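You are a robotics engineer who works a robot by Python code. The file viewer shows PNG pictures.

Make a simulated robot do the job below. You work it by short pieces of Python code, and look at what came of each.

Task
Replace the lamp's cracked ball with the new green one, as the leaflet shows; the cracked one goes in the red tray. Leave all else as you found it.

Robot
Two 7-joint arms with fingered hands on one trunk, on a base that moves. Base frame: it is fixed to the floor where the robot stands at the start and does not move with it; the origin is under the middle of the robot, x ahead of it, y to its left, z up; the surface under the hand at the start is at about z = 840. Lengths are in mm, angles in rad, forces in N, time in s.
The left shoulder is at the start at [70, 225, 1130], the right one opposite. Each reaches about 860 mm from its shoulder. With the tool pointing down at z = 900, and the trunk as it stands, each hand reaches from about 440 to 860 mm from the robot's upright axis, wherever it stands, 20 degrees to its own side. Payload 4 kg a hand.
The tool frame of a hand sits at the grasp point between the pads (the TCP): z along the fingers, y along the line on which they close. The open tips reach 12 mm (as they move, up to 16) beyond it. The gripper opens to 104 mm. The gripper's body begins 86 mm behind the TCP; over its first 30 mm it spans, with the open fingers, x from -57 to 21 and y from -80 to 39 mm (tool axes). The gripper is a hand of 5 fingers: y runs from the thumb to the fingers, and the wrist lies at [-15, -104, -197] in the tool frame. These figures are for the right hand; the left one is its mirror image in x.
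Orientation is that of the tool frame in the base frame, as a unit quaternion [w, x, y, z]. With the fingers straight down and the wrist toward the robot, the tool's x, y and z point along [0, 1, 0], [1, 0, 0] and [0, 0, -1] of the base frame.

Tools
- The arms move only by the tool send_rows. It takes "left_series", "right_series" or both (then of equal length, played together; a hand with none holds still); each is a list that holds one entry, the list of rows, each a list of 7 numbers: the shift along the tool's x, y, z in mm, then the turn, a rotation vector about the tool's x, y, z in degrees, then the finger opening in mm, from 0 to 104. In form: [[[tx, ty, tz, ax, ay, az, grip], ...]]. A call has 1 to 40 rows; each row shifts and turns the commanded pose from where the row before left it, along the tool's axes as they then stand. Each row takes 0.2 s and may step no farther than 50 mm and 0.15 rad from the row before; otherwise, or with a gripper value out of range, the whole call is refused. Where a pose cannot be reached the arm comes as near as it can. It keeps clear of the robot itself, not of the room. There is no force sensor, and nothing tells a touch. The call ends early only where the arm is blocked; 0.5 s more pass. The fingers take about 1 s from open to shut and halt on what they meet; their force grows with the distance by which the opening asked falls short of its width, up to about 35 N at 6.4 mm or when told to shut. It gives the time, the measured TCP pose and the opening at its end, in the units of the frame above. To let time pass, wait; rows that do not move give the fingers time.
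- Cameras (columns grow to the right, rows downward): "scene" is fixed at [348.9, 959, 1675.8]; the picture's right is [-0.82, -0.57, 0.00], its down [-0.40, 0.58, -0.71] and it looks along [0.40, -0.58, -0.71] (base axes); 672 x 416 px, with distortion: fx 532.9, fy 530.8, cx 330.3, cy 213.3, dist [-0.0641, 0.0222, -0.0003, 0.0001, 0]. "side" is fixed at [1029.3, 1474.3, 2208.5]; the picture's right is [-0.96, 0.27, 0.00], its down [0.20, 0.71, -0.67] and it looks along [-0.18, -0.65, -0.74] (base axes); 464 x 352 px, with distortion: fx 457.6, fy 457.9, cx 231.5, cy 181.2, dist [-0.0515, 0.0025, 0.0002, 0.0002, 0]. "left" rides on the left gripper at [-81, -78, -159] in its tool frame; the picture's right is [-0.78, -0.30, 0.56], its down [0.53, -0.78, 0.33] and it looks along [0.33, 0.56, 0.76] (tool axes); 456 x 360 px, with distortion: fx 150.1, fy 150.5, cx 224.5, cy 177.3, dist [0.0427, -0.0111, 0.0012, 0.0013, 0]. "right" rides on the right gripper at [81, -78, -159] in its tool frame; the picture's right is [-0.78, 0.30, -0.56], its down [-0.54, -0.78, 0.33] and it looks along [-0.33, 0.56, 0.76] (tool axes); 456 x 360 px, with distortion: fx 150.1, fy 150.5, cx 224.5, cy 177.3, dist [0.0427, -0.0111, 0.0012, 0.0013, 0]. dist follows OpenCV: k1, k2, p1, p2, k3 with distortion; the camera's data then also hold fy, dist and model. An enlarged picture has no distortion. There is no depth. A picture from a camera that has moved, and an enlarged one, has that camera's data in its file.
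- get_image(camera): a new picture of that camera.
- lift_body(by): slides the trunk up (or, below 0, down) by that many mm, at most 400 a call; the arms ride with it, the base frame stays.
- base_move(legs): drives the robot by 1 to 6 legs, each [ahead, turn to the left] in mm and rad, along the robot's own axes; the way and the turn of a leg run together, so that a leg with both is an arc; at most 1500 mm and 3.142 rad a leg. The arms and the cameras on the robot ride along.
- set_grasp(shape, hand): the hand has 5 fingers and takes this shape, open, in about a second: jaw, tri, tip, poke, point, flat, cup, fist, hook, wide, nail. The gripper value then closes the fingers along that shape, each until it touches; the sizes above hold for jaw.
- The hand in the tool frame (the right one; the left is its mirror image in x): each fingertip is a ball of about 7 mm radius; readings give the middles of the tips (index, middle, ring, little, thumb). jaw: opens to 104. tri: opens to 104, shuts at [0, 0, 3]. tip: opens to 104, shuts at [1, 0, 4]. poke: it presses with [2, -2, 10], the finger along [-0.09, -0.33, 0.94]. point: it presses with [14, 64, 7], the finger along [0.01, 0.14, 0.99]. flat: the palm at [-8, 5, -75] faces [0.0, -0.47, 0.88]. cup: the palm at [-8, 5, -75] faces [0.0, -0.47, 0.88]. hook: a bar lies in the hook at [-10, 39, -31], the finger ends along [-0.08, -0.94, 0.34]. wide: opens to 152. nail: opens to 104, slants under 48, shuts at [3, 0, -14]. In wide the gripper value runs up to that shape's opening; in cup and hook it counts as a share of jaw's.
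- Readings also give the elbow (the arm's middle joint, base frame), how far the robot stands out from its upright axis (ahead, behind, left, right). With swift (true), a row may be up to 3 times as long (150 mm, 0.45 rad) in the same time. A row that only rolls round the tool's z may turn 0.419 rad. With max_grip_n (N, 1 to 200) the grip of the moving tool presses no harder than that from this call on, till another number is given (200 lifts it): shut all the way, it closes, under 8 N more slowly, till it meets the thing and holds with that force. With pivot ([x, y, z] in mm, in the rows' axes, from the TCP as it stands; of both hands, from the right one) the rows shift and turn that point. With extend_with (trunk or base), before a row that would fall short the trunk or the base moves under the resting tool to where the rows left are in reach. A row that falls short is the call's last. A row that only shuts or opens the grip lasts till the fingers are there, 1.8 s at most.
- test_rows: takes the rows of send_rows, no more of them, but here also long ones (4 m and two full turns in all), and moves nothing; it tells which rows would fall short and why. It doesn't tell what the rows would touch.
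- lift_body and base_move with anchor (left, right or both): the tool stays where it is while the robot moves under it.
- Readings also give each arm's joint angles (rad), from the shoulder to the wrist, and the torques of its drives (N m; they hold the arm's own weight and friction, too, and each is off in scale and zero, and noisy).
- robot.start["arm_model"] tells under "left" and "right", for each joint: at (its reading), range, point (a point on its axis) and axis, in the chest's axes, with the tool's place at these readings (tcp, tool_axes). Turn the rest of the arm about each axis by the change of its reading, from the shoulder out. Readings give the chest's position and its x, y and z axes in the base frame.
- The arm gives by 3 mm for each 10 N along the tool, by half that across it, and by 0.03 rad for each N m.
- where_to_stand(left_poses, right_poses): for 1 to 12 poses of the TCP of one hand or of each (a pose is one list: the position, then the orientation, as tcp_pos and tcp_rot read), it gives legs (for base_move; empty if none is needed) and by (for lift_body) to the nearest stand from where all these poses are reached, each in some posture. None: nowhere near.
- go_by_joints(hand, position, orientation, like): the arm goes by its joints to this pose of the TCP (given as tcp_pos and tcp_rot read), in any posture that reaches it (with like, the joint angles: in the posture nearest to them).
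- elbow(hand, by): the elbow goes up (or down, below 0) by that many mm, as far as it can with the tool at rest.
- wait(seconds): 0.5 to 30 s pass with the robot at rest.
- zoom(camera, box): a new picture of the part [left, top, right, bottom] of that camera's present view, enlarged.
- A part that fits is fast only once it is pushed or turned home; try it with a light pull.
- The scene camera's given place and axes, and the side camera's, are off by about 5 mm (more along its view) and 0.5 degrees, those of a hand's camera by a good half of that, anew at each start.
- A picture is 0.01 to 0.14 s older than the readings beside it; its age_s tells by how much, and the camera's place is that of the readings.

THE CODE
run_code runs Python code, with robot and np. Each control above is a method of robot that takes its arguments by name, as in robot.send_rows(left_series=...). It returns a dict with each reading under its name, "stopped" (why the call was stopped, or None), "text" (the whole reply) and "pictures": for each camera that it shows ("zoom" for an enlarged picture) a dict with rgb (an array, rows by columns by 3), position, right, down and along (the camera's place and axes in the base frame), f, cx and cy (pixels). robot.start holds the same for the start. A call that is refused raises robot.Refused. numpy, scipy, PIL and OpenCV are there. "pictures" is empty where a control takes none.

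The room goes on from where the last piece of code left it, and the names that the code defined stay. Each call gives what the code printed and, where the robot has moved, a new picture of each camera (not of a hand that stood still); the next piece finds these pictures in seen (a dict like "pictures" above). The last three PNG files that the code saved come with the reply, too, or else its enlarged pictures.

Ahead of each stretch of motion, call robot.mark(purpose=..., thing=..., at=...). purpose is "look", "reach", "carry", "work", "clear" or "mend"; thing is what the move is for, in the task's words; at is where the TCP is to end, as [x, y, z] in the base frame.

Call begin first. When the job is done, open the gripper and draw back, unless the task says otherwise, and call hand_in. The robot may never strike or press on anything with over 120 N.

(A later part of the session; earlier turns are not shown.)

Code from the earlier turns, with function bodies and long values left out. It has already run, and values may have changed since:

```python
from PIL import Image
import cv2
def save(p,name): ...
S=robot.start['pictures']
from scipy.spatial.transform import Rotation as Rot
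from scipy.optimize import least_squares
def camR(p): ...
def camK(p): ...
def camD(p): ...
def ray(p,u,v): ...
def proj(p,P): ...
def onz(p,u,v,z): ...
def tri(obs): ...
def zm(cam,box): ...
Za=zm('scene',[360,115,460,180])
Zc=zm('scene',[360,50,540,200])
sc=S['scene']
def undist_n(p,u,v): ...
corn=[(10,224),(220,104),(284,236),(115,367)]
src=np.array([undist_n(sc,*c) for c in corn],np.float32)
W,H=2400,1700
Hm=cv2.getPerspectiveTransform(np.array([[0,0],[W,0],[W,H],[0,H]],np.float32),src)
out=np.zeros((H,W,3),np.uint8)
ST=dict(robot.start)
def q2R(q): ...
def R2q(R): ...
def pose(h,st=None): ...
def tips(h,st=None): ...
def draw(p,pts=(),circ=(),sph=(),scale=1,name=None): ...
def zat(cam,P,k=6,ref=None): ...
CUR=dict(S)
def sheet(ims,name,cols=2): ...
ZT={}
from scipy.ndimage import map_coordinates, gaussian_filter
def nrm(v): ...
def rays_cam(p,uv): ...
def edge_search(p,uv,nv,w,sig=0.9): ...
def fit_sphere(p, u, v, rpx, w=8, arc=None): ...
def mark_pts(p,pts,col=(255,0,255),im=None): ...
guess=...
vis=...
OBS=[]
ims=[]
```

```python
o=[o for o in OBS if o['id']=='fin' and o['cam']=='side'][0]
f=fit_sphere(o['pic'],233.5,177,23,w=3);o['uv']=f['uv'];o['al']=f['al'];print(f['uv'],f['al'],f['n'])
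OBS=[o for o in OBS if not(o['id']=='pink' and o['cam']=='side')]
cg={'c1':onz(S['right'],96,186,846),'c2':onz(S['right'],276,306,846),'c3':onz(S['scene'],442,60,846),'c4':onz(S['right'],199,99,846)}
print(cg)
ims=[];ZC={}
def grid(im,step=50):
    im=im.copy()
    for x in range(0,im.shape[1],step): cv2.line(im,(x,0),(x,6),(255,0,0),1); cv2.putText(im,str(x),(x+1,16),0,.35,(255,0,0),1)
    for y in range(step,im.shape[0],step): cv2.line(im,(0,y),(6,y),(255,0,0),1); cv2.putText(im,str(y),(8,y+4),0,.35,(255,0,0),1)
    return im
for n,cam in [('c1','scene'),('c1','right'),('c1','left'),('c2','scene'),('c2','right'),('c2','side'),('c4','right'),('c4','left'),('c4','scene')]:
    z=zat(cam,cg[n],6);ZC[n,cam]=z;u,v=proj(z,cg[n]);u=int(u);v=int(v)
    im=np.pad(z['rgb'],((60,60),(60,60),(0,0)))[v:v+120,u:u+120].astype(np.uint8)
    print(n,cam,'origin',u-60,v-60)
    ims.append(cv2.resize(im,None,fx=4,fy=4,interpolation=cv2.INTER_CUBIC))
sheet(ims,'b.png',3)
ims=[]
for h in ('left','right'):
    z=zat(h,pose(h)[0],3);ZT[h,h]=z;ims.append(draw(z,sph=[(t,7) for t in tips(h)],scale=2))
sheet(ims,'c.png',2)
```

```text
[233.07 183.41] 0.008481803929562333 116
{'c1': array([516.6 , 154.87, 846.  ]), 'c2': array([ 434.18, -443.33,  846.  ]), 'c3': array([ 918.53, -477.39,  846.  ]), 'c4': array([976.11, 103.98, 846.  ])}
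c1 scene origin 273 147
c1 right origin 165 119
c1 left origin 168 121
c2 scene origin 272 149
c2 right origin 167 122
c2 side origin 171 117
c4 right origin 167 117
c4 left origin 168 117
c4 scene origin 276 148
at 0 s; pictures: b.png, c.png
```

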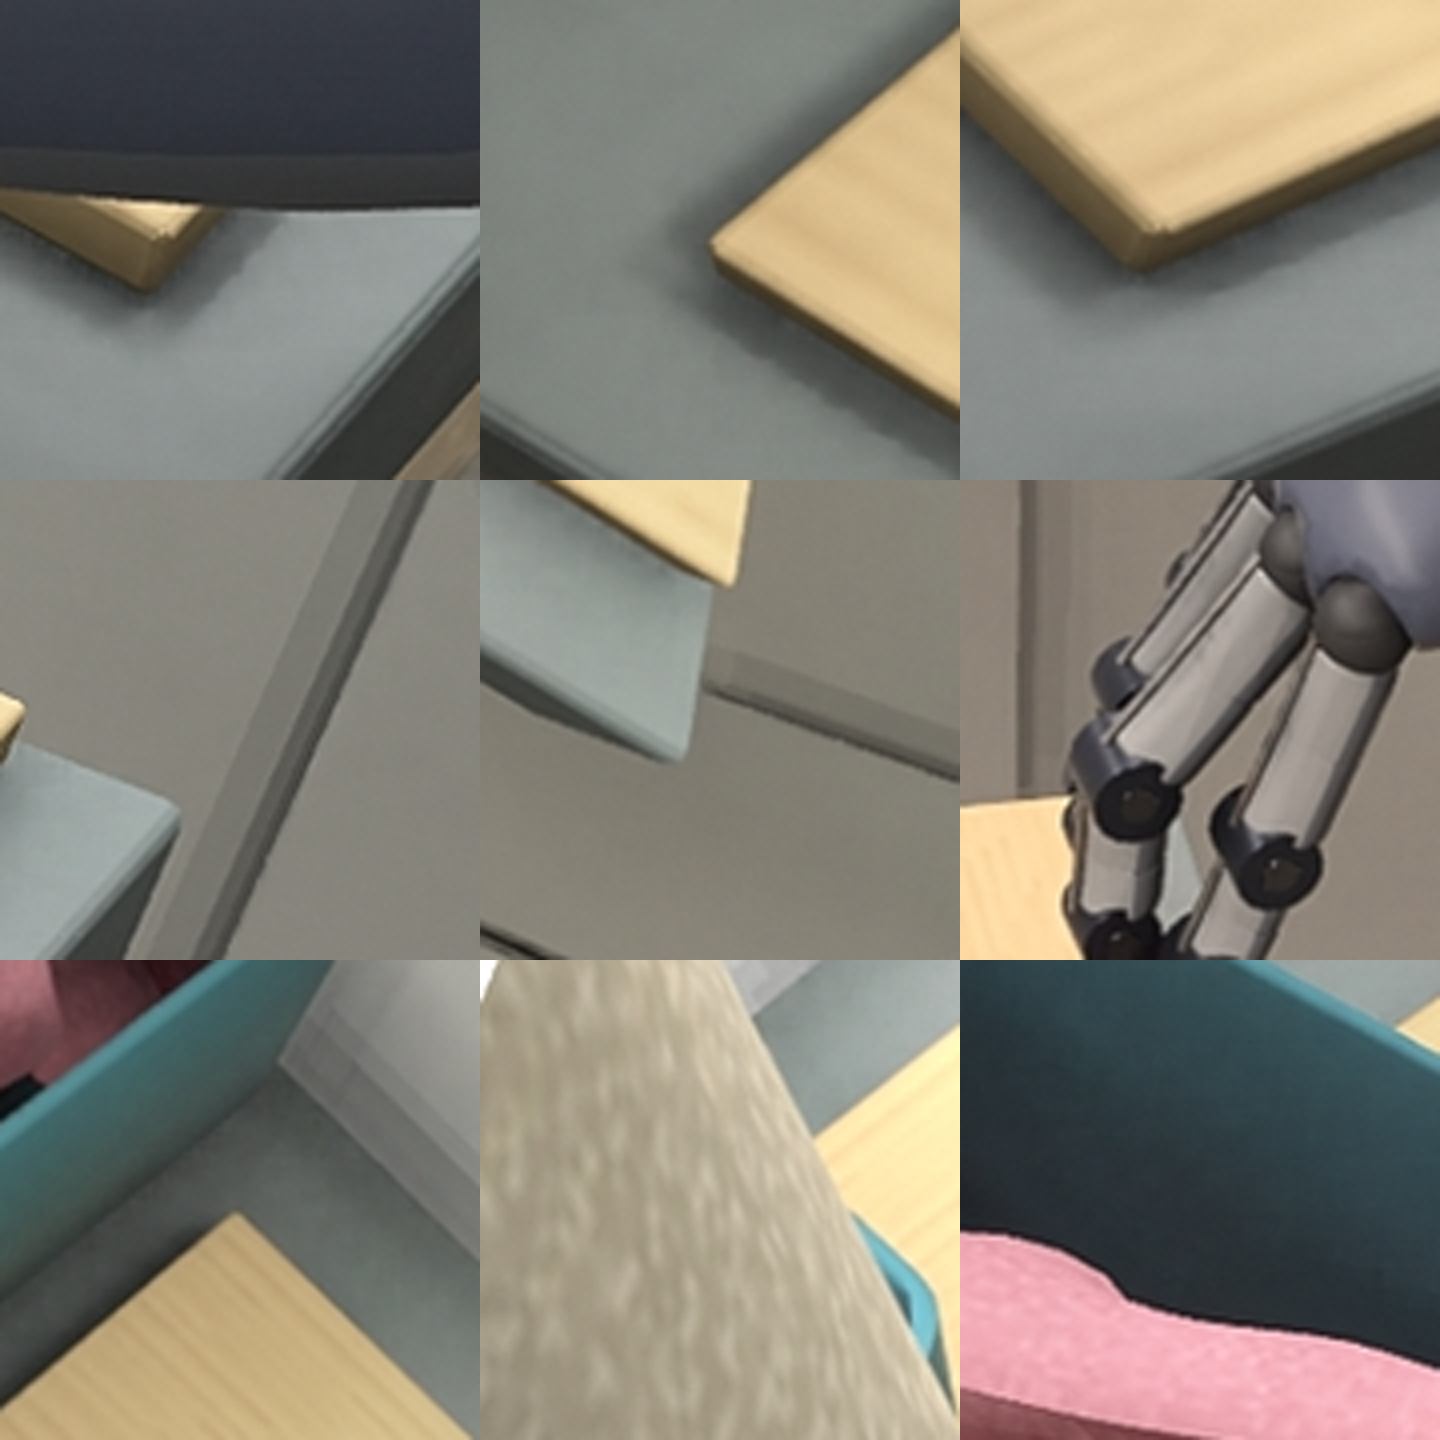

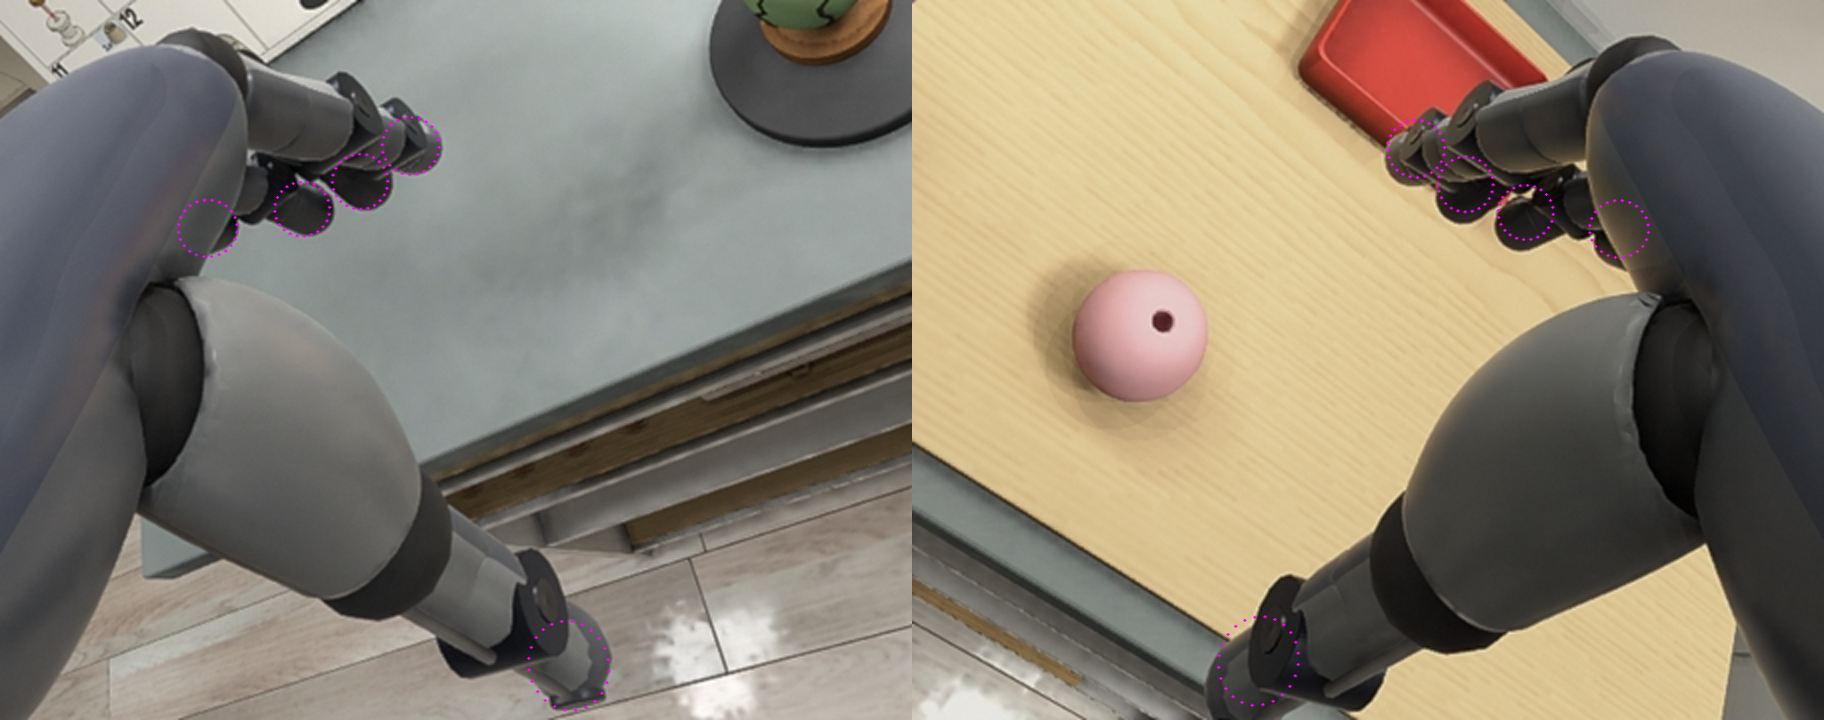

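```python
def addo(cam,pic,uv,id=None,P=None,sig=1.0,al=None): OBS.append(dict(cam=cam,pic=pic,uv=np.array(uv,float),id=id,P=P,sig=sig,al=al))
for n,cam,uv,i in [('c1','scene',(313.2,204.9),'c1'),('c1','right',(223.2,179.4),'c1'),('c1','left',(216.9,178.1),'c1'),('c2','scene',(277.2,204.7),'c2'),('c2','right',(229.9,147.2),'c2'),('c2','scene',(315.4,230.2),'k2'),('c2','right',(217.7,190.4),'k2'),('c4','right',(226,180),'c4')]:
    addo(cam,ZC[n,cam],uv,i,sig=1.2)
TL,TR=tips('left'),tips('right')
for i,uv in ((0,(413,146)),(1,(362,181)),(2,(304,209)),(4,(570,664))): addo('left',ZT['left','left'],np.array(uv)/2-.25,P=TL[i],sig=1.5 if i<4 else 3)
for i,uv in ((0,(502,158)),(1,(552,194)),(2,(612,223)),(4,(335,680))): addo('right',ZT['right','right'],np.array(uv)/2-.25,P=TR[i],sig=1.5 if i<4 else 3)
addo('scene',ZT['scene','left'],(513,306),P=TL[4],sig=5);addo('scene',ZT['scene','right'],(469,270),P=TR[4],sig=4);addo('scene',ZT['scene','right'],(179,185),P=TR[0],sig=4)
addo('side',ZT['side','left'],(320,173),P=TL[4],sig=3);addo('side',ZT['side','right'],(309,180),P=TR[4],sig=3)
CAMS=['scene','side','left','right'];COR={c:np.zeros(6) for c in CAMS}
def fix(p,cam,c=None):
    c=COR[cam] if c is None else c
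    q=dict(p);R=camR(p);q['position']=np.array(p['position'],float)+R.T@c[:3]
    R2=Rot.from_rotvec(c[3:]).as_matrix()@R;q['right'],q['down'],q['along']=R2;q['raw']=p;q['cam']=cam;return q
PT={k:np.array(v[0],float) for k,v in guess.items()};PT.update(c1=cg['c1'],c2=cg['c2'],c4=cg['c4'],k2=np.array([430,-440,835.]))
RAD={'fin':14,'crack':29,'pink':29,'green':29}
def BA(extra=None,verbose=True):
    ids=sorted({o['id'] for o in OBS if o.get('id')})
    x0=np.concatenate([COR[c] for c in CAMS]+[PT[i] for i in ids])
    for o in OBS:
        if 'n' not in o: d=rays_cam(o['pic'],[o['uv']])[0];o['n']=d
    def un(x): return {c:x[6*k:6*k+6] for k,c in enumerate(CAMS)},{i:x[24+3*k:27+3*k] for k,i in enumerate(ids)}
    def res(x,det=False):
        cr,pt=un(x);r=[];D=[]
        dR={c:Rot.from_rotvec(cr[c][3:]).as_matrix() for c in CAMS}
        for o in OBS:
            P=pt[o['id']] if o.get('id') else o['P'];p=o['pic']
            c=dR[o['cam']]@(camR(p)@(P-p['position'])-cr[o['cam']][:3]);L=np.linalg.norm(c)
            e=(c[:2]/c[2]-o['n'][:2]/o['n'][2])*o['n'][2]
            s=np.hypot(o['sig']/p['f'],(0.5 if o['cam'] in('left','right') else 0.1)/L)
            r+=list(e/s);D.append((o['cam'],o.get('id'),(e*L).round(1)))
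            if o.get('al') and o['id'] in RAD: r.append((L*np.sin(o['al'])-RAD[o['id']])/0.25)
        for c in CAMS:
            k=1 if c in('scene','side') else .55
            r+=list(cr[c][:3]/(k*np.array([4,4,7])))+list(cr[c][3:]/(k*0.007))
        if extra: r+=extra(pt)
        return D if det else np.array(r)
    s=least_squares(res,x0,x_scale=np.r_[np.tile([1,1,1,.002,.002,.002],4),np.ones(3*len(ids))],loss='soft_l1',f_scale=2)
    cr,pt=un(s.x);COR.update(cr);PT.update(pt)
    if verbose:
        print('cost',s.cost)
        for c in CAMS:print(c,COR[c][:3],np.degrees(COR[c][3:]))
        for i in ids:print(i,PT[i])
    return res(s.x,True)
def ex0(pt): return [(pt['c1'][2]-pt['c2'][2])/.3,(pt['c1'][2]-pt['c4'][2])/.3,(pt['pink'][2]-pt['green'][2])/.2,(pt['pink'][2]-pt['c1'][2]-29)/.7,*((pt['fin'][:2]-pt['crack'][:2])/1.0)]
D=BA(ex0)
for d in D:print(d)
```

```text
cost 7.365374964918538
scene [ 0.32  2.07 -0.95] [-0.08 -0.22  0.34]
side [ 1.03 -1.17 -4.94] [-0.16 -0.04  0.  ]
left [-0.51 -0.25 -3.2 ] [-0.   -0.04  0.03]
right [ 0.25 -2.11  3.12] [-0.07 -0.13  0.2 ]
c1 [519.29 153.46 845.63]
c2 [ 454.28 -444.99  845.64]
c4 [975.55 103.54 845.63]
crack [637.8  310.7  903.66]
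fin [ 637.87  310.34 1147.27]
green [ 759.79 -387.17  873.99]
k2 [ 434.4  -449.14  836.83]
pink [579.38 -22.92 874.  ]
('scene', 'fin', array([-0.1,  0.1]))
('side', 'fin', array([ 0.2, -0.2]))
('left', 'fin', array([-0. , -0.2]))
('scene', 'crack', array([ 0.1, -0.1]))
('side', 'crack', array([-0.2,  0.3]))
('left', 'crack', array([-0.1,  0.3]))
('right', 'crack', array([0.1, 0.1]))
('scene', 'pink', array([ 0.1, -0.2]))
('right', 'pink', array([-0.3, -0.3]))
('scene', 'green', array([ 0., -0.]))
('scene', 'c1', array([-0.2,  0.3]))
('right', 'c1', array([0.3, 0.3]))
('left', 'c1', array([ 0.1, -0.2]))
('scene', 'c2', array([-0.1,  0.1]))
('right', 'c2', array([0.2, 0.1]))
('scene', 'k2', array([0., 0.]))
('right', 'k2', array([-0., -0.]))
('right', 'c4', array([ 0., -0.]))
('left', None, array([-0.2,  0.3]))
('left', None, array([0.1, 0.3]))
('left', None, array([0.3, 0.1]))
('left', None, array([-0.4, -1.3]))
('right', None, array([-0.2, -0.1]))
('right', None, array([-0.2, -0.1]))
('right', None, array([-0. , -0.3]))
('right', None, array([0.6, 0.3]))
('scene', None, array([ 1.3, -0.2]))
('scene', None, array([-0.6, -0.5]))
('scene', None, array([-0.1, -0.6]))
('side', None, array([-0. , -0.5]))
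('side', None, array([-0.4, -0.7]))
at 0 s; pictures: none, as the robot has not moved
```

```python
def Z(cam,P,k=6): return fix(zat(cam,P,k,ref=fix(CUR[cam],cam)),cam)
def F(cam): return fix(CUR[cam],cam)
AX=np.array([637.8,310.5])
def ax(z): return np.array([AX[0],AX[1],z])
def fit_circle(pics,C,r,w=5,arcs=None,free=(0,1,2,3)):
    x=np.r_[C,r].astype(float)
    for ww in (w,max(2.5,w/2),2):
        data=[]
        for k,p in enumerate(pics):
            t=np.linspace(0,2*np.pi,121)[:-1]
            if arcs is not None:
                a0=np.arctan2(*(p['position'][:2]-x[:2])[::-1]); t=a0+np.radians(np.arange(arcs[0],arcs[1],2.))
            cs=np.c_[np.cos(t),np.sin(t),0*t];uv=proj(p,x[:3]+x[3]*cs)
            tg=proj(p,x[:3]+x[3]*np.c_[np.cos(t+.01),np.sin(t+.01),0*t])-uv;nv=np.c_[tg[:,1],-tg[:,0]];nv/=np.linalg.norm(nv,axis=1)[:,None]
            e=edge_search(p,uv,nv,ww);ok=e[:,2]>4;data.append((p,cs[ok],e[ok,:2],nv[ok]))
        def res(y):
            xx=x.copy();xx[list(free)]=y
            return np.concatenate([((proj(p,xx[:3]+xx[3]*cs)-e)*nv).sum(1) for p,cs,e,nv in data if len(cs)>1])
        s=least_squares(res,x[list(free)],loss='cauchy',f_scale=.7);x[list(free)]=s.x
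    return x,np.median(np.abs(s.fun))
za=[Z('scene',ax(1125),5),Z('side',ax(1100),6),Z('left',ax(1110),3.5)]
x,e=fit_circle(za,ax(1131),58,w=10);print('top',x,e);TOP=x
zb=[Z('scene',ax(1050),3.5),Z('side',ax(1050),6),Z('left',ax(1050),3),Z('right',ax(1000),3)]
xb,e=fit_circle(zb,ax(1022),81,w=12,arcs=(-70,70));print('bottom',xb,e)
sheet([draw(p,circ=[(x[:3],x[3]),(xb[:3],xb[3])]) for p in za+zb],'a.png',3)
sc=F('scene');sd=F('side')
zc=fix(Zc,'scene')
print('tray',[onz(zc,*uv,870).round() for uv in [(222,136),(322,175),(139,200)]])
print('counter front',[onz(sc,*uv,837.6).round() for uv in [(340,414),(450,278),(590,121)]],[onz(sd,*uv,837.6).round() for uv in [(312,299),(154,323)]])
print('leaflet',[onz(sc,*uv,837.6).round() for uv in [(115,367),(284,236)]])
print('basket',[onz(sc,*uv,837.6).round() for uv in [(283,224),(349,178)]])
zs=fix(Za,'scene');print('spokes',[onz(zs,*uv,x[2]-2)-ax(0) for uv in [(112,172),(447,102),(412,325)]])
```

```text
top [ 637.8   310.41 1135.67   56.12] 0.3220927101594365
bottom [ 637.76  310.95 1032.05   80.26] 0.31152694225028044
tray [array([ 881., -198.,  870.]), array([ 768., -194.,  870.]), array([892., -55., 870.])]
counter front [array([543., 641., 838.]), array([521., 283., 838.]), array([ 440., -439.,  838.])] [array([576., 842., 838.]), array([1094.,  787.,  838.])]
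leaflet [array([910., 797., 838.]), array([861., 383., 838.])]
basket [array([885., 356., 838.]), array([852., 146., 838.])]
spokes [array([  50.91,   21.64, 1133.67]), array([  -6.86,  -57.02, 1133.67]), array([ -43.06,   31.81, 1133.67])]
at 0 s; pictures: none, as the robot has not moved
```

View /workdir/runs/start0/a.png

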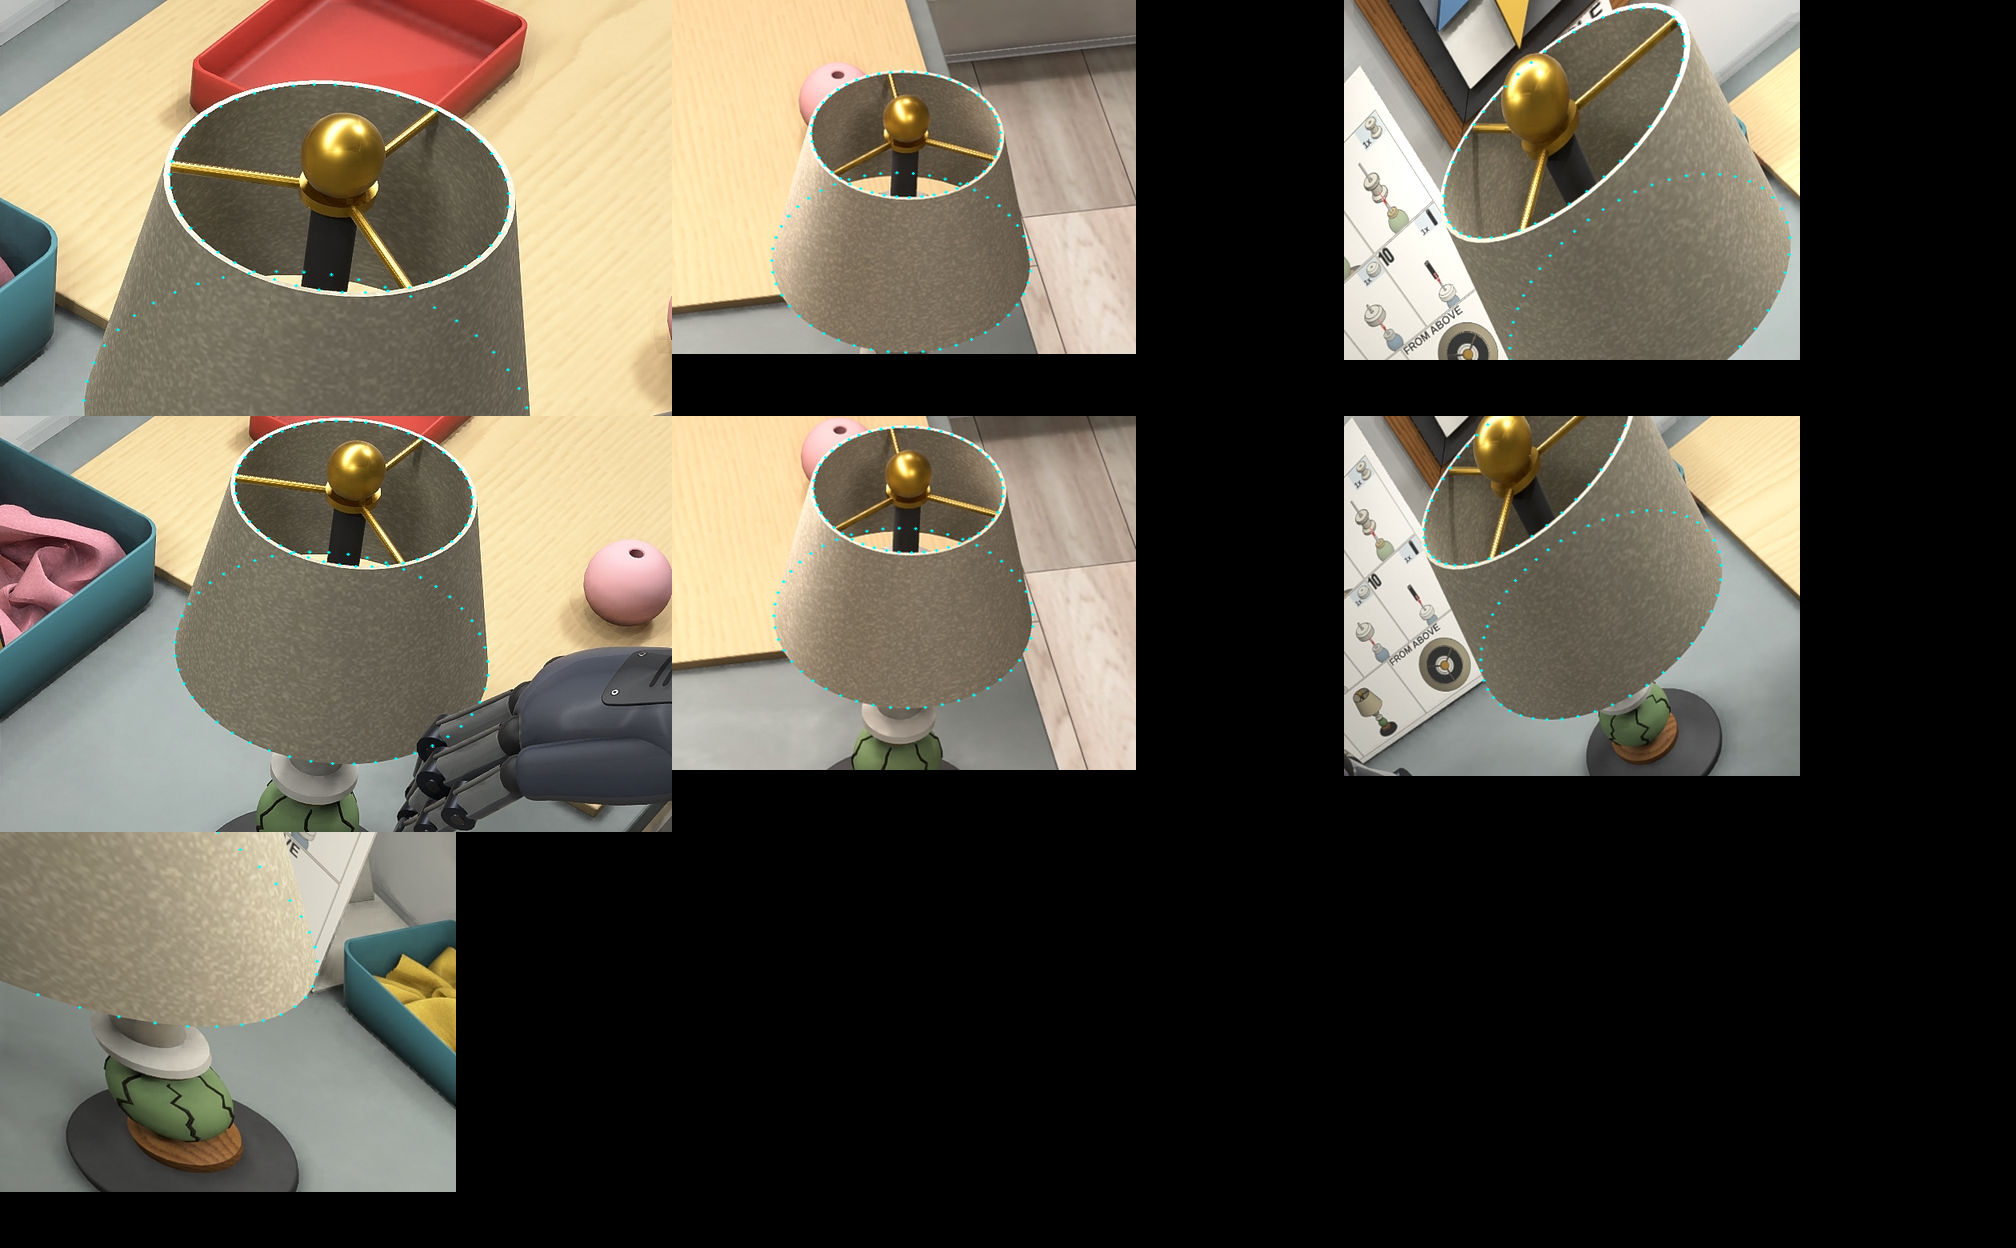

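```python
AM=robot.start['arm_model']
def fk(h,q,chest=np.array([0,0,1130.2])):
    m=AM[h];R=np.eye(3);t=np.zeros(3);pts=[];axs=[]
    for i in range(7):
        p=np.array(m['point'][i]);a=nrm(m['axis'][i]);pts.append(R@p+t+chest);axs.append(R@a)
        Ri=Rot.from_rotvec(a*(q[i]-m['at'][i])).as_matrix();t=t+R@(p-Ri@p);R=R@Ri
    return R@np.array(m['tcp'])+t+chest,R@np.array(m['tool_axes']).T,np.array(pts),np.array(axs)
R0=np.array([[0,1,0],[1,0,0],[0,0,-1.]]).T
def ori(h,psi,th):
    s=1 if h=='right' else -1
    return Rot.from_euler('z',psi,degrees=True).as_matrix()@R0@Rot.from_euler('y',s*th,degrees=True).as_matrix()
print(ori('left',0,35).T@[0,0,1],ori('right',0,35).T@[0,0,1])
def ik(h,P,R,q0,chest=np.array([0,0,1130.2]),it=80):
    rg=np.array(AM[h]['range']);q=np.array(q0,float)
    for k in range(it):
        p,Rq,pts,axs=fk(h,q,chest);e=np.r_[(P-p)/300,Rot.from_matrix(R@Rq.T).as_rotvec()]
        J=np.r_[np.cross(axs,p-pts).T/300,axs.T];Ji=J.T@np.linalg.inv(J@J.T+1e-3*np.eye(6))
        g=-0.15*((q-rg.mean(1))/(np.ptp(rg,axis=1)/2))**5
        dq=Ji@e+(np.eye(7)-Ji@J)@g*(k<it-10);q=np.clip(q+dq*min(1,.3/np.abs(dq).max()),rg[:,0],rg[:,1])
    return q,np.linalg.norm(e[:3])*300+np.linalg.norm(e[3:])*300,np.minimum(q-rg[:,0],rg[:,1]-q).min(),pts
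for h,psis in (('left',(0,20,40,60,80)),('right',(-30,-15,0,15,30))):
  for th in (0,35,50):
    for psi in psis:
        row=[]
        for z in (905,1060,1200):
            q,e,m,pts=ik(h,ax(z),ori(h,psi,th),ST[h+'_joint angles'],it=50);row.append('e%3.0f m%.2f el%.2f w%.2f'%(e,m,q[3],q[5]))
        print(h,th,psi,' | '.join(row))
```

```text
[-0.57  0.   -0.82] [ 0.57  0.   -0.82]
left 0 0 e  0 m0.68 el1.60 w-1.33 | e  0 m0.51 el1.52 w-1.50 | e  0 m0.38 el1.24 w-1.62
left 0 20 e  0 m0.53 el1.62 w-1.48 | e  0 m0.40 el1.55 w-1.60 | e  0 m0.31 el1.27 w-1.70
left 0 40 e  0 m0.35 el1.58 w-1.65 | e  0 m0.28 el1.50 w-1.73 | e  0 m0.22 el1.21 w-1.79
left 0 60 e  0 m0.19 el1.46 w-1.82 | e  0 m0.19 el1.38 w-1.82 | e  0 m0.13 el1.08 w-1.88
left 0 80 e  0 m0.07 el1.29 w-1.93 | e  0 m0.12 el1.20 w-1.89 | e  0 m0.03 el0.86 w-1.98
left 35 0 e  0 m0.84 el1.40 w-1.16 | e  0 m0.66 el1.40 w-1.35 | e  0 m0.49 el1.17 w-1.52
left 35 20 e  0 m0.87 el1.65 w-1.09 | e  0 m0.70 el1.64 w-1.31 | e  0 m0.53 el1.43 w-1.48
left 35 40 e  0 m0.71 el1.80 w-1.23 | e  0 m0.58 el1.79 w-1.43 | e  0 m0.45 el1.58 w-1.56
left 35 60 e  0 m0.51 el1.85 w-1.50 | e  0 m0.34 el1.84 w-1.67 | e  0 m0.29 el1.63 w-1.72
left 35 80 e  0 m0.24 el1.79 w-1.77 | e  0 m0.05 el1.78 w-1.95 | e  0 m0.12 el1.57 w-1.89
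left 50 0 e  0 m0.84 el1.29 w-1.17 | e  0 m0.69 el1.34 w-1.31 | e  0 m0.54 el1.16 w-1.47
left 50 20 e  0 m0.91 el1.60 w-0.96 | e  0 m0.83 el1.65 w-1.18 | e  0 m0.65 el1.50 w-1.36
left 50 40 e  0 m0.69 el1.82 w-1.00 | e  0 m0.64 el1.87 w-1.26 | e  0 m0.59 el1.71 w-1.42
left 50 60 e  0 m0.59 el1.92 w-1.25 | e  0 m0.47 el1.97 w-1.54 | e  0 m0.37 el1.81 w-1.64
left 50 80 e  0 m0.52 el1.89 w-1.48 | e  0 m0.14 el1.94 w-1.87 | e  0 m0.07 el1.78 w-1.94
right 0 -30 e354 m0.00 el0.11 w1.48 | e384 m0.00 el0.06 w1.63 | e414 m0.00 el0.04 w1.74
right 0 -15 e504 m0.00 el0.03 w1.32 | e325 m0.00 el0.05 w1.47 | e378 m0.00 el0.04 w1.59
right 0 0 e412 m0.00 el0.03 w1.09 | e318 m0.00 el0.03 w1.32 | e338 m0.00 el0.04 w1.46
right 0 15 e348 m0.00 el0.03 w0.94 | e382 m0.00 el0.28 w1.24 | e301 m0.00 el0.04 w1.36
right 0 30 e325 m0.00 el0.03 w0.88 | e246 m0.00 el0.03 w1.12 | e270 m0.00 el0.04 w1.29
right 35 -30 e197 m0.00 el0.57 w1.08 | e193 m0.00 el0.55 w1.19 | e1309 m0.00 el0.03 w1.82
right 35 -15 e 93 m0.00 el0.63 w0.87 | e 92 m0.00 el0.61 w1.01 | e245 m0.00 el0.03 w1.11
right 35 0 e 29 m0.00 el0.60 w0.69 | e 32 m0.00 el0.59 w0.88 | e237 m0.00 el0.03 w1.06
right 35 15 e 63 m0.00 el0.40 w0.63 | e 72 m0.00 el0.39 w0.85 | e 92 m0.00 el0.04 w1.06
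right 35 30 e224 m0.00 el0.31 w0.76 | e 52 m0.00 el0.06 w0.97 | e143 m0.00 el0.04 w1.13
right 50 -30 e 77 m0.00 el0.78 w0.95 | e 44 m0.00 el0.84 w1.04 | e110 m0.00 el0.60 w1.10
right 50 -15 e  0 m0.05 el0.85 w0.69 | e  0 m0.08 el0.92 w0.82 | e  0 m0.01 el0.67 w0.92
right 50 0 e  0 m0.11 el0.79 w0.48 | e  0 m0.14 el0.86 w0.66 | e  0 m0.04 el0.59 w0.83
right 50 15 e  0 m0.05 el0.51 w0.48 | e  0 m0.09 el0.63 w0.68 | e113 m0.00 el0.16 w0.92
right 50 30 e175 m0.05 el0.39 w0.73 | e 27 m0.00 el0.03 w0.94 | e100 m0.00 el0.04 w1.06
at 0 s; pictures: none, as the robot has not moved
```

```python
def ikb(h,P,R,b,q0,dz=0,it=50):
    Rb=Rot.from_euler('z',b[2]).as_matrix()
    return ik(h,Rb.T@(np.array(P,float)-[b[0],b[1],0]),Rb.T@R,q0,chest=np.array([0,0,1130.2+dz]),it=it)
def arc(d,a): return np.array([d*np.sin(a)/a,d*(1-np.cos(a))/a,a])
for d,a in ((0,.35),(100,.35),(100,.5)):
    b=arc(d,a);print('== stand',b)
    for h,P,th,psis in [('right',ax(905),35,(-15,0,15)),('right',ax(1200),35,(-15,0,15)),('right',[830,-125,885],35,(-40,-20)),('right',[760,-387,874],35,(-60,-40)),('right',[650,80,850],35,(-30,-10)),('left',ax(1140),0,(0,20)),('left',ax(1270),0,(0,20)),('left',ax(940),35,(20,40)),('left',[700,600,940],0,(20,40))]:
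        row=[]
        for psi in psis:
            q,e,m,pts=ikb(h,P,ori(h,psi,th),b,ST[h+'_joint angles']);row.append('psi%d e%3.0f m%.2f el%.2f w%.2f'%(psi,e,m,q[3],q[5]))
        print(h,np.array(P).round(),th,' | '.join(row))
```

```text
== stand [0.   0.   0.35]
right [638. 310. 905.] 35 psi-15 e  0 m0.48 el1.22 w1.05 | psi0 e  0 m0.53 el1.24 w0.87 | psi15 e  0 m0.63 el1.17 w0.72
right [ 638.  310. 1200.] 35 psi-15 e  0 m0.41 el0.96 w1.29 | psi0 e  0 m0.49 el0.98 w1.18 | psi15 e  0 m0.51 el0.89 w1.12
right [ 830 -125  885] 35 psi-40 e  0 m0.44 el1.29 w0.90 | psi-20 e  0 m0.80 el1.18 w0.66
right [ 760 -387  874] 35 psi-60 e  0 m0.41 el1.49 w0.86 | psi-40 e  0 m0.81 el1.37 w0.53
right [650  80 850] 35 psi-30 e  0 m0.22 el1.79 w1.26 | psi-10 e  0 m0.23 el1.78 w0.98
left [ 638.  310. 1140.] 0 psi0 e  0 m0.54 el0.93 w-1.46 | psi20 e  0 m0.47 el0.96 w-1.54
left [ 638.  310. 1270.] 0 psi0 e  8 m0.00 el0.03 w-1.48 | psi20 e  3 m0.11 el0.14 w-1.53
left [638. 310. 940.] 35 psi20 e  0 m0.79 el1.30 w-1.11 | psi40 e  0 m0.78 el1.47 w-1.21
left [700 600 940] 0 psi20 e 76 m0.30 el0.33 w-1.03 | psi40 e 64 m0.35 el0.38 w-1.07
== stand [97.97 17.32  0.35]
right [638. 310. 905.] 35 psi-15 e  0 m0.47 el1.61 w1.26 | psi0 e  0 m0.39 el1.64 w1.09 | psi15 e  0 m0.46 el1.61 w0.93
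right [ 638.  310. 1200.] 35 psi-15 e  0 m0.51 el1.39 w1.41 | psi0 e  0 m0.61 el1.42 w1.29 | psi15 e  0 m0.66 el1.39 w1.20
right [ 830 -125  885] 35 psi-40 e  0 m0.30 el1.76 w1.07 | psi-20 e  0 m0.56 el1.67 w0.76
right [ 760 -387  874] 35 psi-60 e  0 m0.30 el1.85 w0.83 | psi-40 e  0 m0.59 el1.73 w0.43
right [650  80 850] 35 psi-30 e  0 m0.15 el2.13 w1.48 | psi-10 e  0 m0.08 el2.14 w1.19
left [ 638.  310. 1140.] 0 psi0 e  0 m0.51 el1.49 w-1.50 | psi20 e  0 m0.43 el1.50 w-1.57
left [ 638.  310. 1270.] 0 psi0 e  0 m0.39 el1.11 w-1.61 | psi20 e  0 m0.34 el1.13 w-1.67
left [638. 310. 940.] 35 psi20 e  0 m0.74 el1.78 w-1.19 | psi40 e  0 m0.60 el1.91 w-1.35
left [700 600 940] 0 psi20 e  0 m0.76 el0.80 w-1.21 | psi40 e  0 m0.72 el0.85 w-1.29
== stand [95.89 24.48  0.5 ]
right [638. 310. 905.] 35 psi-15 e  0 m0.42 el1.78 w1.34 | psi0 e  0 m0.33 el1.81 w1.18 | psi15 e  0 m0.40 el1.78 w1.00
right [ 638.  310. 1200.] 35 psi-15 e  0 m0.53 el1.56 w1.48 | psi0 e  0 m0.64 el1.59 w1.37 | psi15 e  0 m0.73 el1.56 w1.27
right [ 830 -125  885] 35 psi-40 e  0 m0.30 el1.86 w1.02 | psi-20 e  0 m0.57 el1.76 w0.65
right [ 760 -387  874] 35 psi-60 e  0 m0.29 el1.87 w0.73 | psi-40 e  0 m0.60 el1.73 w0.34
right [650  80 850] 35 psi-30 e  0 m0.08 el2.26 w1.54 | psi-10 e  0 m0.04 el2.25 w1.18
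left [ 638.  310. 1140.] 0 psi0 e  0 m0.55 el1.32 w-1.46 | psi20 e  0 m0.48 el1.33 w-1.53
left [ 638.  310. 1270.] 0 psi0 e  0 m0.43 el0.90 w-1.58 | psi20 e  0 m0.37 el0.92 w-1.63
left [638. 310. 940.] 35 psi20 e  0 m0.80 el1.62 w-1.16 | psi40 e  0 m0.70 el1.77 w-1.31
left [700 600 940] 0 psi20 e  0 m0.35 el0.39 w-1.08 | psi40 e  0 m0.45 el0.48 w-1.15
at 0 s; pictures: none, as the robot has not moved
```

```python
from scipy.spatial.transform import Slerp
CMD={}
def upd(r,show=True):
    global ST
    for k,v in r.items():
        if k not in('pictures','text'): ST[k]=v
    for c,p in (r.get('pictures') or {}).items():
        if c in CAMS: CUR[c]=p
    if r.get('stopped'): print('STOPPED',r['stopped'],r['text'][:600])
    return r
def refresh(cams=CAMS):
    for c in cams: CUR[c]=robot.get_image(camera=c)['pictures'][c]
def sync(h): CMD[h]=pose(h)
def rep(h):
    p,R=pose(h);s='%s t=%.1f P%s open %.1f'%(h,ST['time'],p,ST[h+'_opening'])
    if h in CMD: s+=' err %s rot %s'%(p-CMD[h][0],np.degrees(Rot.from_matrix(R@CMD[h][1].T).as_rotvec()))
    print(s,'q',np.array(ST[h+'_joint angles']),'chest z',ST['chest position'][2])
robot.mark(purpose='reach',thing='lamp',at=[557,157,1100])
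r=upd(robot.base_move(legs=[[70,0.33]]))
print(r['text'])
```

```text
time: 2.0
left_tcp_pos: [364.1, 570.8, 1107.2]
left_tcp_rot: [0.0, 0.583, 0.812, 0.0]
left_opening: 103.7
left_shape: jaw
left_fingertips: [[-6.0, 58.2, 2.4], [11.2, 59.3, 3.4], [28.0, 60.3, 0.0], [43.5, 57.1, -18.7], [-0.2, -59.9, 2.1]]
left_joint angles: [0.864, 1.276, -0.106, 1.911, 1.335, -1.777, 0.365]
left_joint torques: [7.15, 7.68, 3.59, 0.42, -0.2, 0.62, -0.05]
left_elbow: [43.7, 573.8, 1082.0]
right_tcp_pos: [556.2, 154.8, 1102.8]
right_tcp_rot: [0.0, 0.582, 0.813, -0.001]
right_opening: 103.3
right_shape: jaw
right_fingertips: [[6.1, 57.9, 2.8], [-10.9, 59.1, 4.1], [-27.8, 59.7, -0.2], [-42.8, 57.0, -18.9], [0.0, -59.3, 2.2]]
right_joint angles: [1.717, 0.36, -1.199, 1.843, -1.986, 1.852, -1.805]
right_joint torques: [18.25, -1.1, 7.67, -1.82, -0.79, -0.4, -0.11]
right_elbow: [535.6, -169.9, 1184.0]
trunk travel left (down, up): [-625.0, 315.0]
robot x, y, heading: [68.7, 12.6, 0.321]
stands out: [584.0, 270.0, 612.0, 392.0]
chest position: [69.5, 10.4, 1130.7]
chest axes: [[0.947, 0.3214, 0.0002], [-0.3214, 0.947, 0.0002], [-0.0002, -0.0003, 1.0]]
at 2 s; pictures: scene, right, left, side
```

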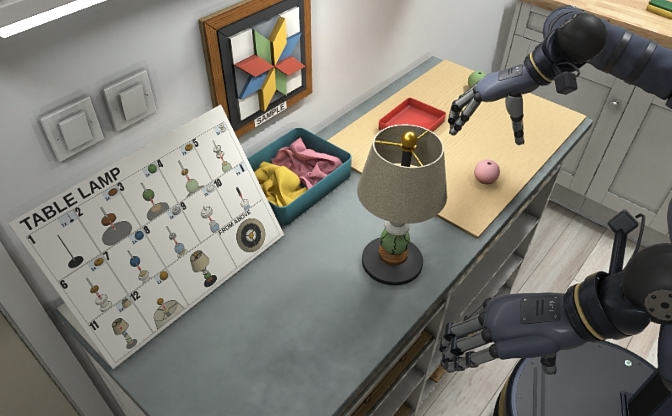

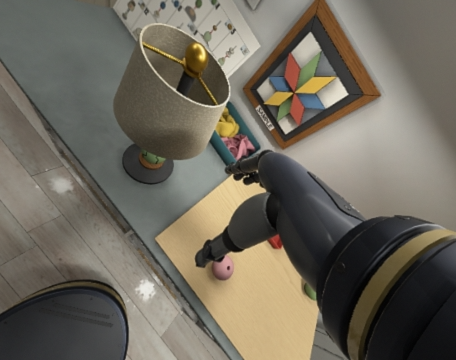

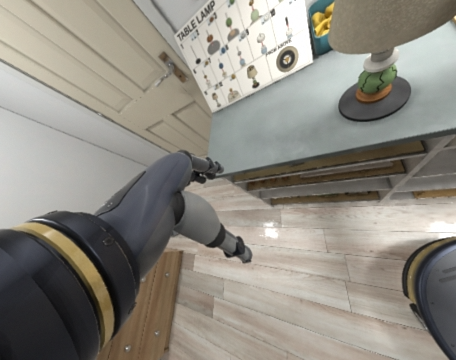

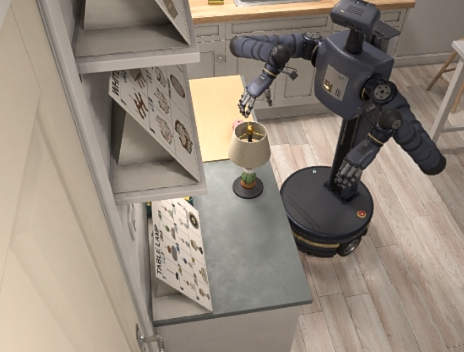

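```python
def fkb(h,st=None):
    st=st or ST;p,R,pts,axs=fk(h,st[h+'_joint angles'],np.zeros(3));Rc=np.array(st['chest axes']).T
    return Rc@p+st['chest position'],Rc@R
for st in (robot.start,ST):
    for h in('left','right'): print(h,fkb(h,st)[0],st[h+'_tcp_pos'])
def sph_obs(cam,C,r,w=8,k=6,arc=None):
    z=Z(cam,C,k);u,v=proj(z,C);c=camR(z)@(np.array(C)-z['position'])
    f=fit_sphere(z,u,v,r*z['f']/c[2],w=w,arc=arc);o,d=ray(z,*f['uv']);X=o+d*r/np.sin(f['al'])
    e=(o+d*((np.array(C)-o)@d))-C
    f.update(z=z,X=X,e=e,o=o,dw=d,cam=cam,im=mark_pts(z,np.vstack([f['pts'],f['uv']])));return f
ims=[];NEW=[]
for cam,n in (('right','fin'),('left','crack'),('right','pink'),('right','crack')):
    f=sph_obs(cam,PT[n],RAD[n],w=8);print(cam,n,f['n'],'X',f['X'],'lat err',f['e']);ims.append(f['im']);NEW.append((cam,n,f))
sheet(ims,'s1.png')
r=robot.test_rows(left_series=[[[0,0,0,0,0,0,104]]]);print(r['text']);print(r.keys())
```

```text
left [ 458.58  434.77 1106.5 ] [459.3, 435.6, 1104.6]
right [ 507.76  -21.04 1101.05] [509.1, -20.0, 1100.4]
left [ 364.33  569.72 1107.77] [364.1, 570.8, 1107.2]
right [ 557.84  153.41 1101.81] [556.2, 154.8, 1102.8]
Traceback (most recent call last):
  File "code15", line 14, in <module>
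    f=sph_obs(cam,PT[n],RAD[n],w=8);print(cam,n,f['n'],'X',f['X'],'lat err',f['e']);ims.append(f['im']);NEW.append((cam,n,f))
  File "code15", line 9, in sph_obs
    f=fit_sphere(z,u,v,r*z['f']/c[2],w=w,arc=arc);o,d=ray(z,*f['uv']);X=o+d*r/np.sin(f['al'])
  File "code8", line 28, in fit_sphere
    e=edge_search(p,uv,nv,ww);e=e[e[:,2]>3];r=rays_cam(p,e[:,:2])
                                              ~~~~~~~~^^^^^^^^^^^
  File "code8", line 5, in rays_cam
    n=cv2.undistortPointsIter(np.array(uv,float).reshape(-1,1,2),camK(p),camD(p),None,None,(3,50,1e-9)).reshape(-1,2)
      ~~~~~~~~~~~~~~~~~~~~~~~^^^^^^^^^^^^^^^^^^^^^^^^^^^^^^^^^^^^^^^^^^^^^^^^^^^^^^^^^^^^^^^^^^^^^^^^^^
cv2.error: OpenCV(4.12.0) /io/opencv/modules/calib3d/src/undistort.dispatch.cpp:347: error: (-215:Assertion failed) CV_IS_MAT(_src) && CV_IS_MAT(_dst) && (_src->rows == 1 || _src->cols == 1) && (_dst->rows == 1 || _dst->cols == 1) && _src->cols + _src->rows - 1 == _dst->rows + _dst->cols - 1 && (CV_MAT_TYPE(_src->type) == CV_32FC2 || CV_MAT_TYPE(_src->type) == CV_64FC2) && (CV_MAT_TYPE(_dst->type) == CV_32FC2 || CV_MAT_TYPE(_dst->type) == CV_64FC2) in function 'cvUndistortPointsInternal'
at 2 s; pictures: 071_zoom.png
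```

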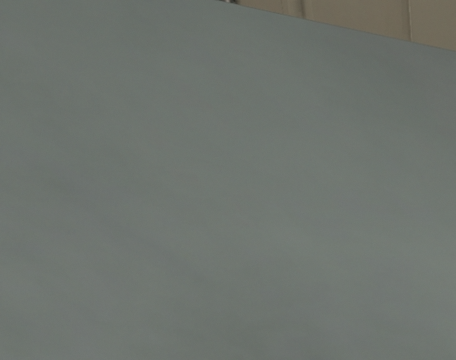

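```python
refresh()
ims=[];NEW=[]
for cam,n in (('right','fin'),('left','crack'),('right','pink'),('right','crack')):
    f=sph_obs(cam,PT[n],RAD[n],w=10);print(cam,n,f['n'],'X',f['X'],'lat err',f['e']);ims.append(f['im']);NEW.append((cam,n,f))
sheet(ims,'s1.png')
r=robot.test_rows(left_series=[[[0,0,0,0,0,0,104]]]);print(r['text']);print(r.keys())
for h in('left','right'):
    p,R=pose(h);print(h,R.T@(CUR[h]['position']-p),(camR(CUR[h])@R).round(4).tolist())
```

```text
right fin 107 X [ 640.4   311.24 1146.52] lat err [ 0.49 -0.29  0.51]
left crack 94 X [638.61 308.69 904.49] lat err [ 0.46 -1.83  1.21]
right pink 99 X [581.2  -25.05 871.93] lat err [ 0.97 -0.52  0.62]
right crack 47 X [640.41 310.66 902.12] lat err [ 1.53 -0.66  0.59]
every row is in reach
left fingertips at the last pose, as now bent (base frame): [[421.0, 583.0, 1103.0], [416.0, 600.0, 1102.0], [412.0, 616.0, 1106.0], [404.0, 630.0, 1125.0], [308.0, 552.0, 1104.0]]
dict_keys(['stopped', 'text', 'every row is in reach', 'left fingertips at the last pose, as now bent (base frame)', 'pictures'])
left [ -80.95  -78.18 -158.3 ] [[-0.7767, -0.2955, 0.5562], [0.5337, -0.7777, 0.3321], [0.3344, 0.5548, 0.7618]]
right [  80.04  -77.94 -156.27] [[-0.7766, 0.2927, -0.5579], [-0.5331, -0.777, 0.3347], [-0.3355, 0.5573, 0.7595]]
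at 2 s; pictures: scene, side, s1.png
```

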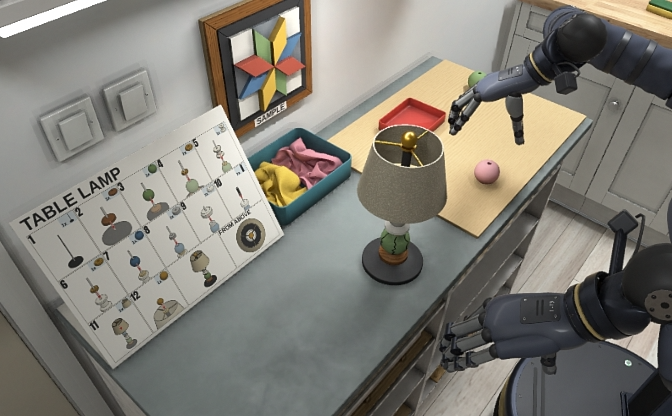

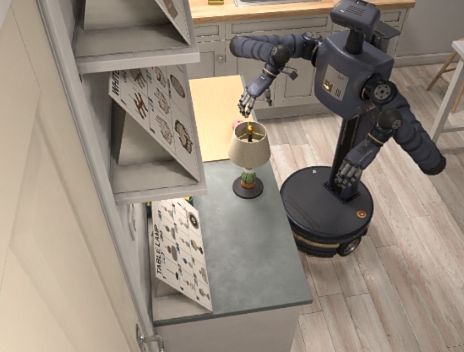

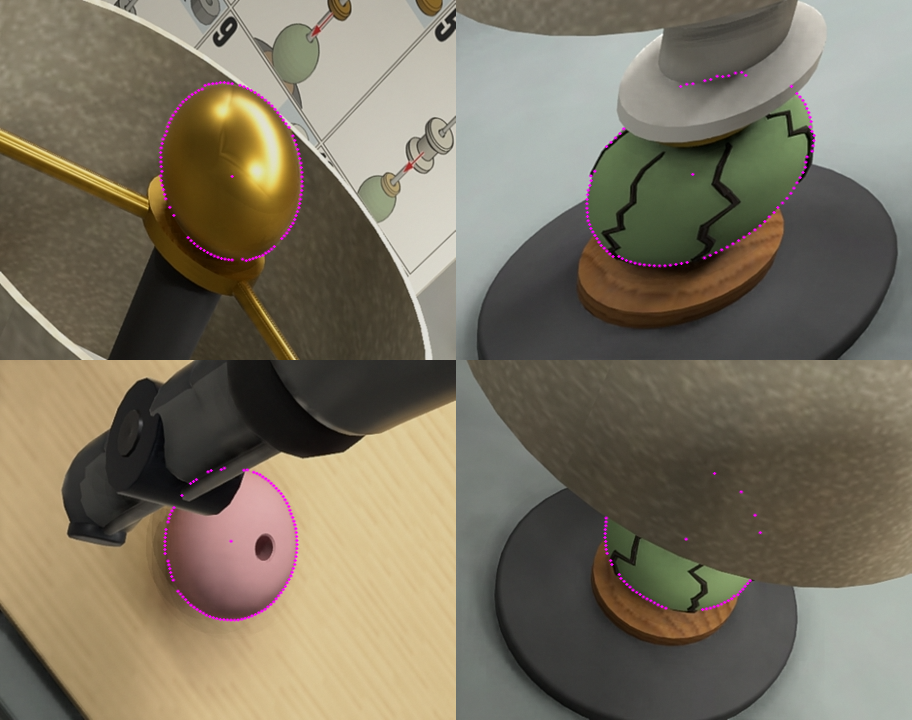

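```python
def cmdpos(h):
    r=robot.test_rows(**{h+'_series':[[[0,0,0,0,0,0,GR[h]]]]})
    k=[k for k in r if 'fingertips at' in k][0];T=np.array(r[k],float);tt=np.array(ST[h+'_fingertips'])
    R=CMD[h][1] if h in CMD else pose(h)[1]
    return (T-tt@R.T).mean(0)
GR={'left':104,'right':104}
for h in GR: print(h,cmdpos(h),pose(h)[0],fkb(h)[0])
robot.mark(purpose='reach',thing="lamp's top knob",at=[637.8,310.4,1150])
r=upd(robot.set_grasp(shape='tri',hand='right'));print(r['right_fingertips'],r['right_opening'],r['right_tcp_pos'],r['left_tcp_pos'])
r=upd(robot.set_grasp(shape='tip',hand='left'));print(r['left_fingertips'],r['left_opening'],r['right_tcp_pos'],r['left_tcp_pos'])
refresh()
for h in GR: print(h,cmdpos(h),pose(h)[0],fkb(h)[0])
sheet([draw(Z('scene',pose(h)[0]+[0,0,30],4)) for h in GR]+[draw(Z(h,pose(h)[0],2.5)) for h in GR],'s2.png')
```

```text
left [ 363.93  570.51 1105.84] [ 364.1  570.8 1107.2] [ 364.33  569.72 1107.77]
right [ 556.92  154.43 1101.04] [ 556.2  154.8 1102.8] [ 557.84  153.41 1101.81]
[[8.2, 57.7, 3.2], [-9.1, 58.7, 4.0], [-25.8, -7.1, -52.7], [-37.1, -9.3, -57.1], [0.5, -60.4, 1.7]] 102.2 [556.4, 155.3, 1102.6] [364.0, 571.1, 1106.9]
[[-1.5, 58.4, 3.5], [9.0, -3.3, -46.0], [24.0, -6.9, -52.9], [37.2, -9.3, -56.0], [-0.2, -59.9, 2.1]] 98.5 [555.2, 155.3, 1100.4] [363.9, 571.1, 1107.0]
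left [ 363.77  570.97 1106.54] [ 363.9  571.1 1107. ] [ 364.69  569.78 1107.25]
right [ 557.12  154.37 1101.02] [ 555.2  155.3 1100.4] [ 557.33  154.68 1101.61]
at 4 s; pictures: scene, left, side, s2.png
```

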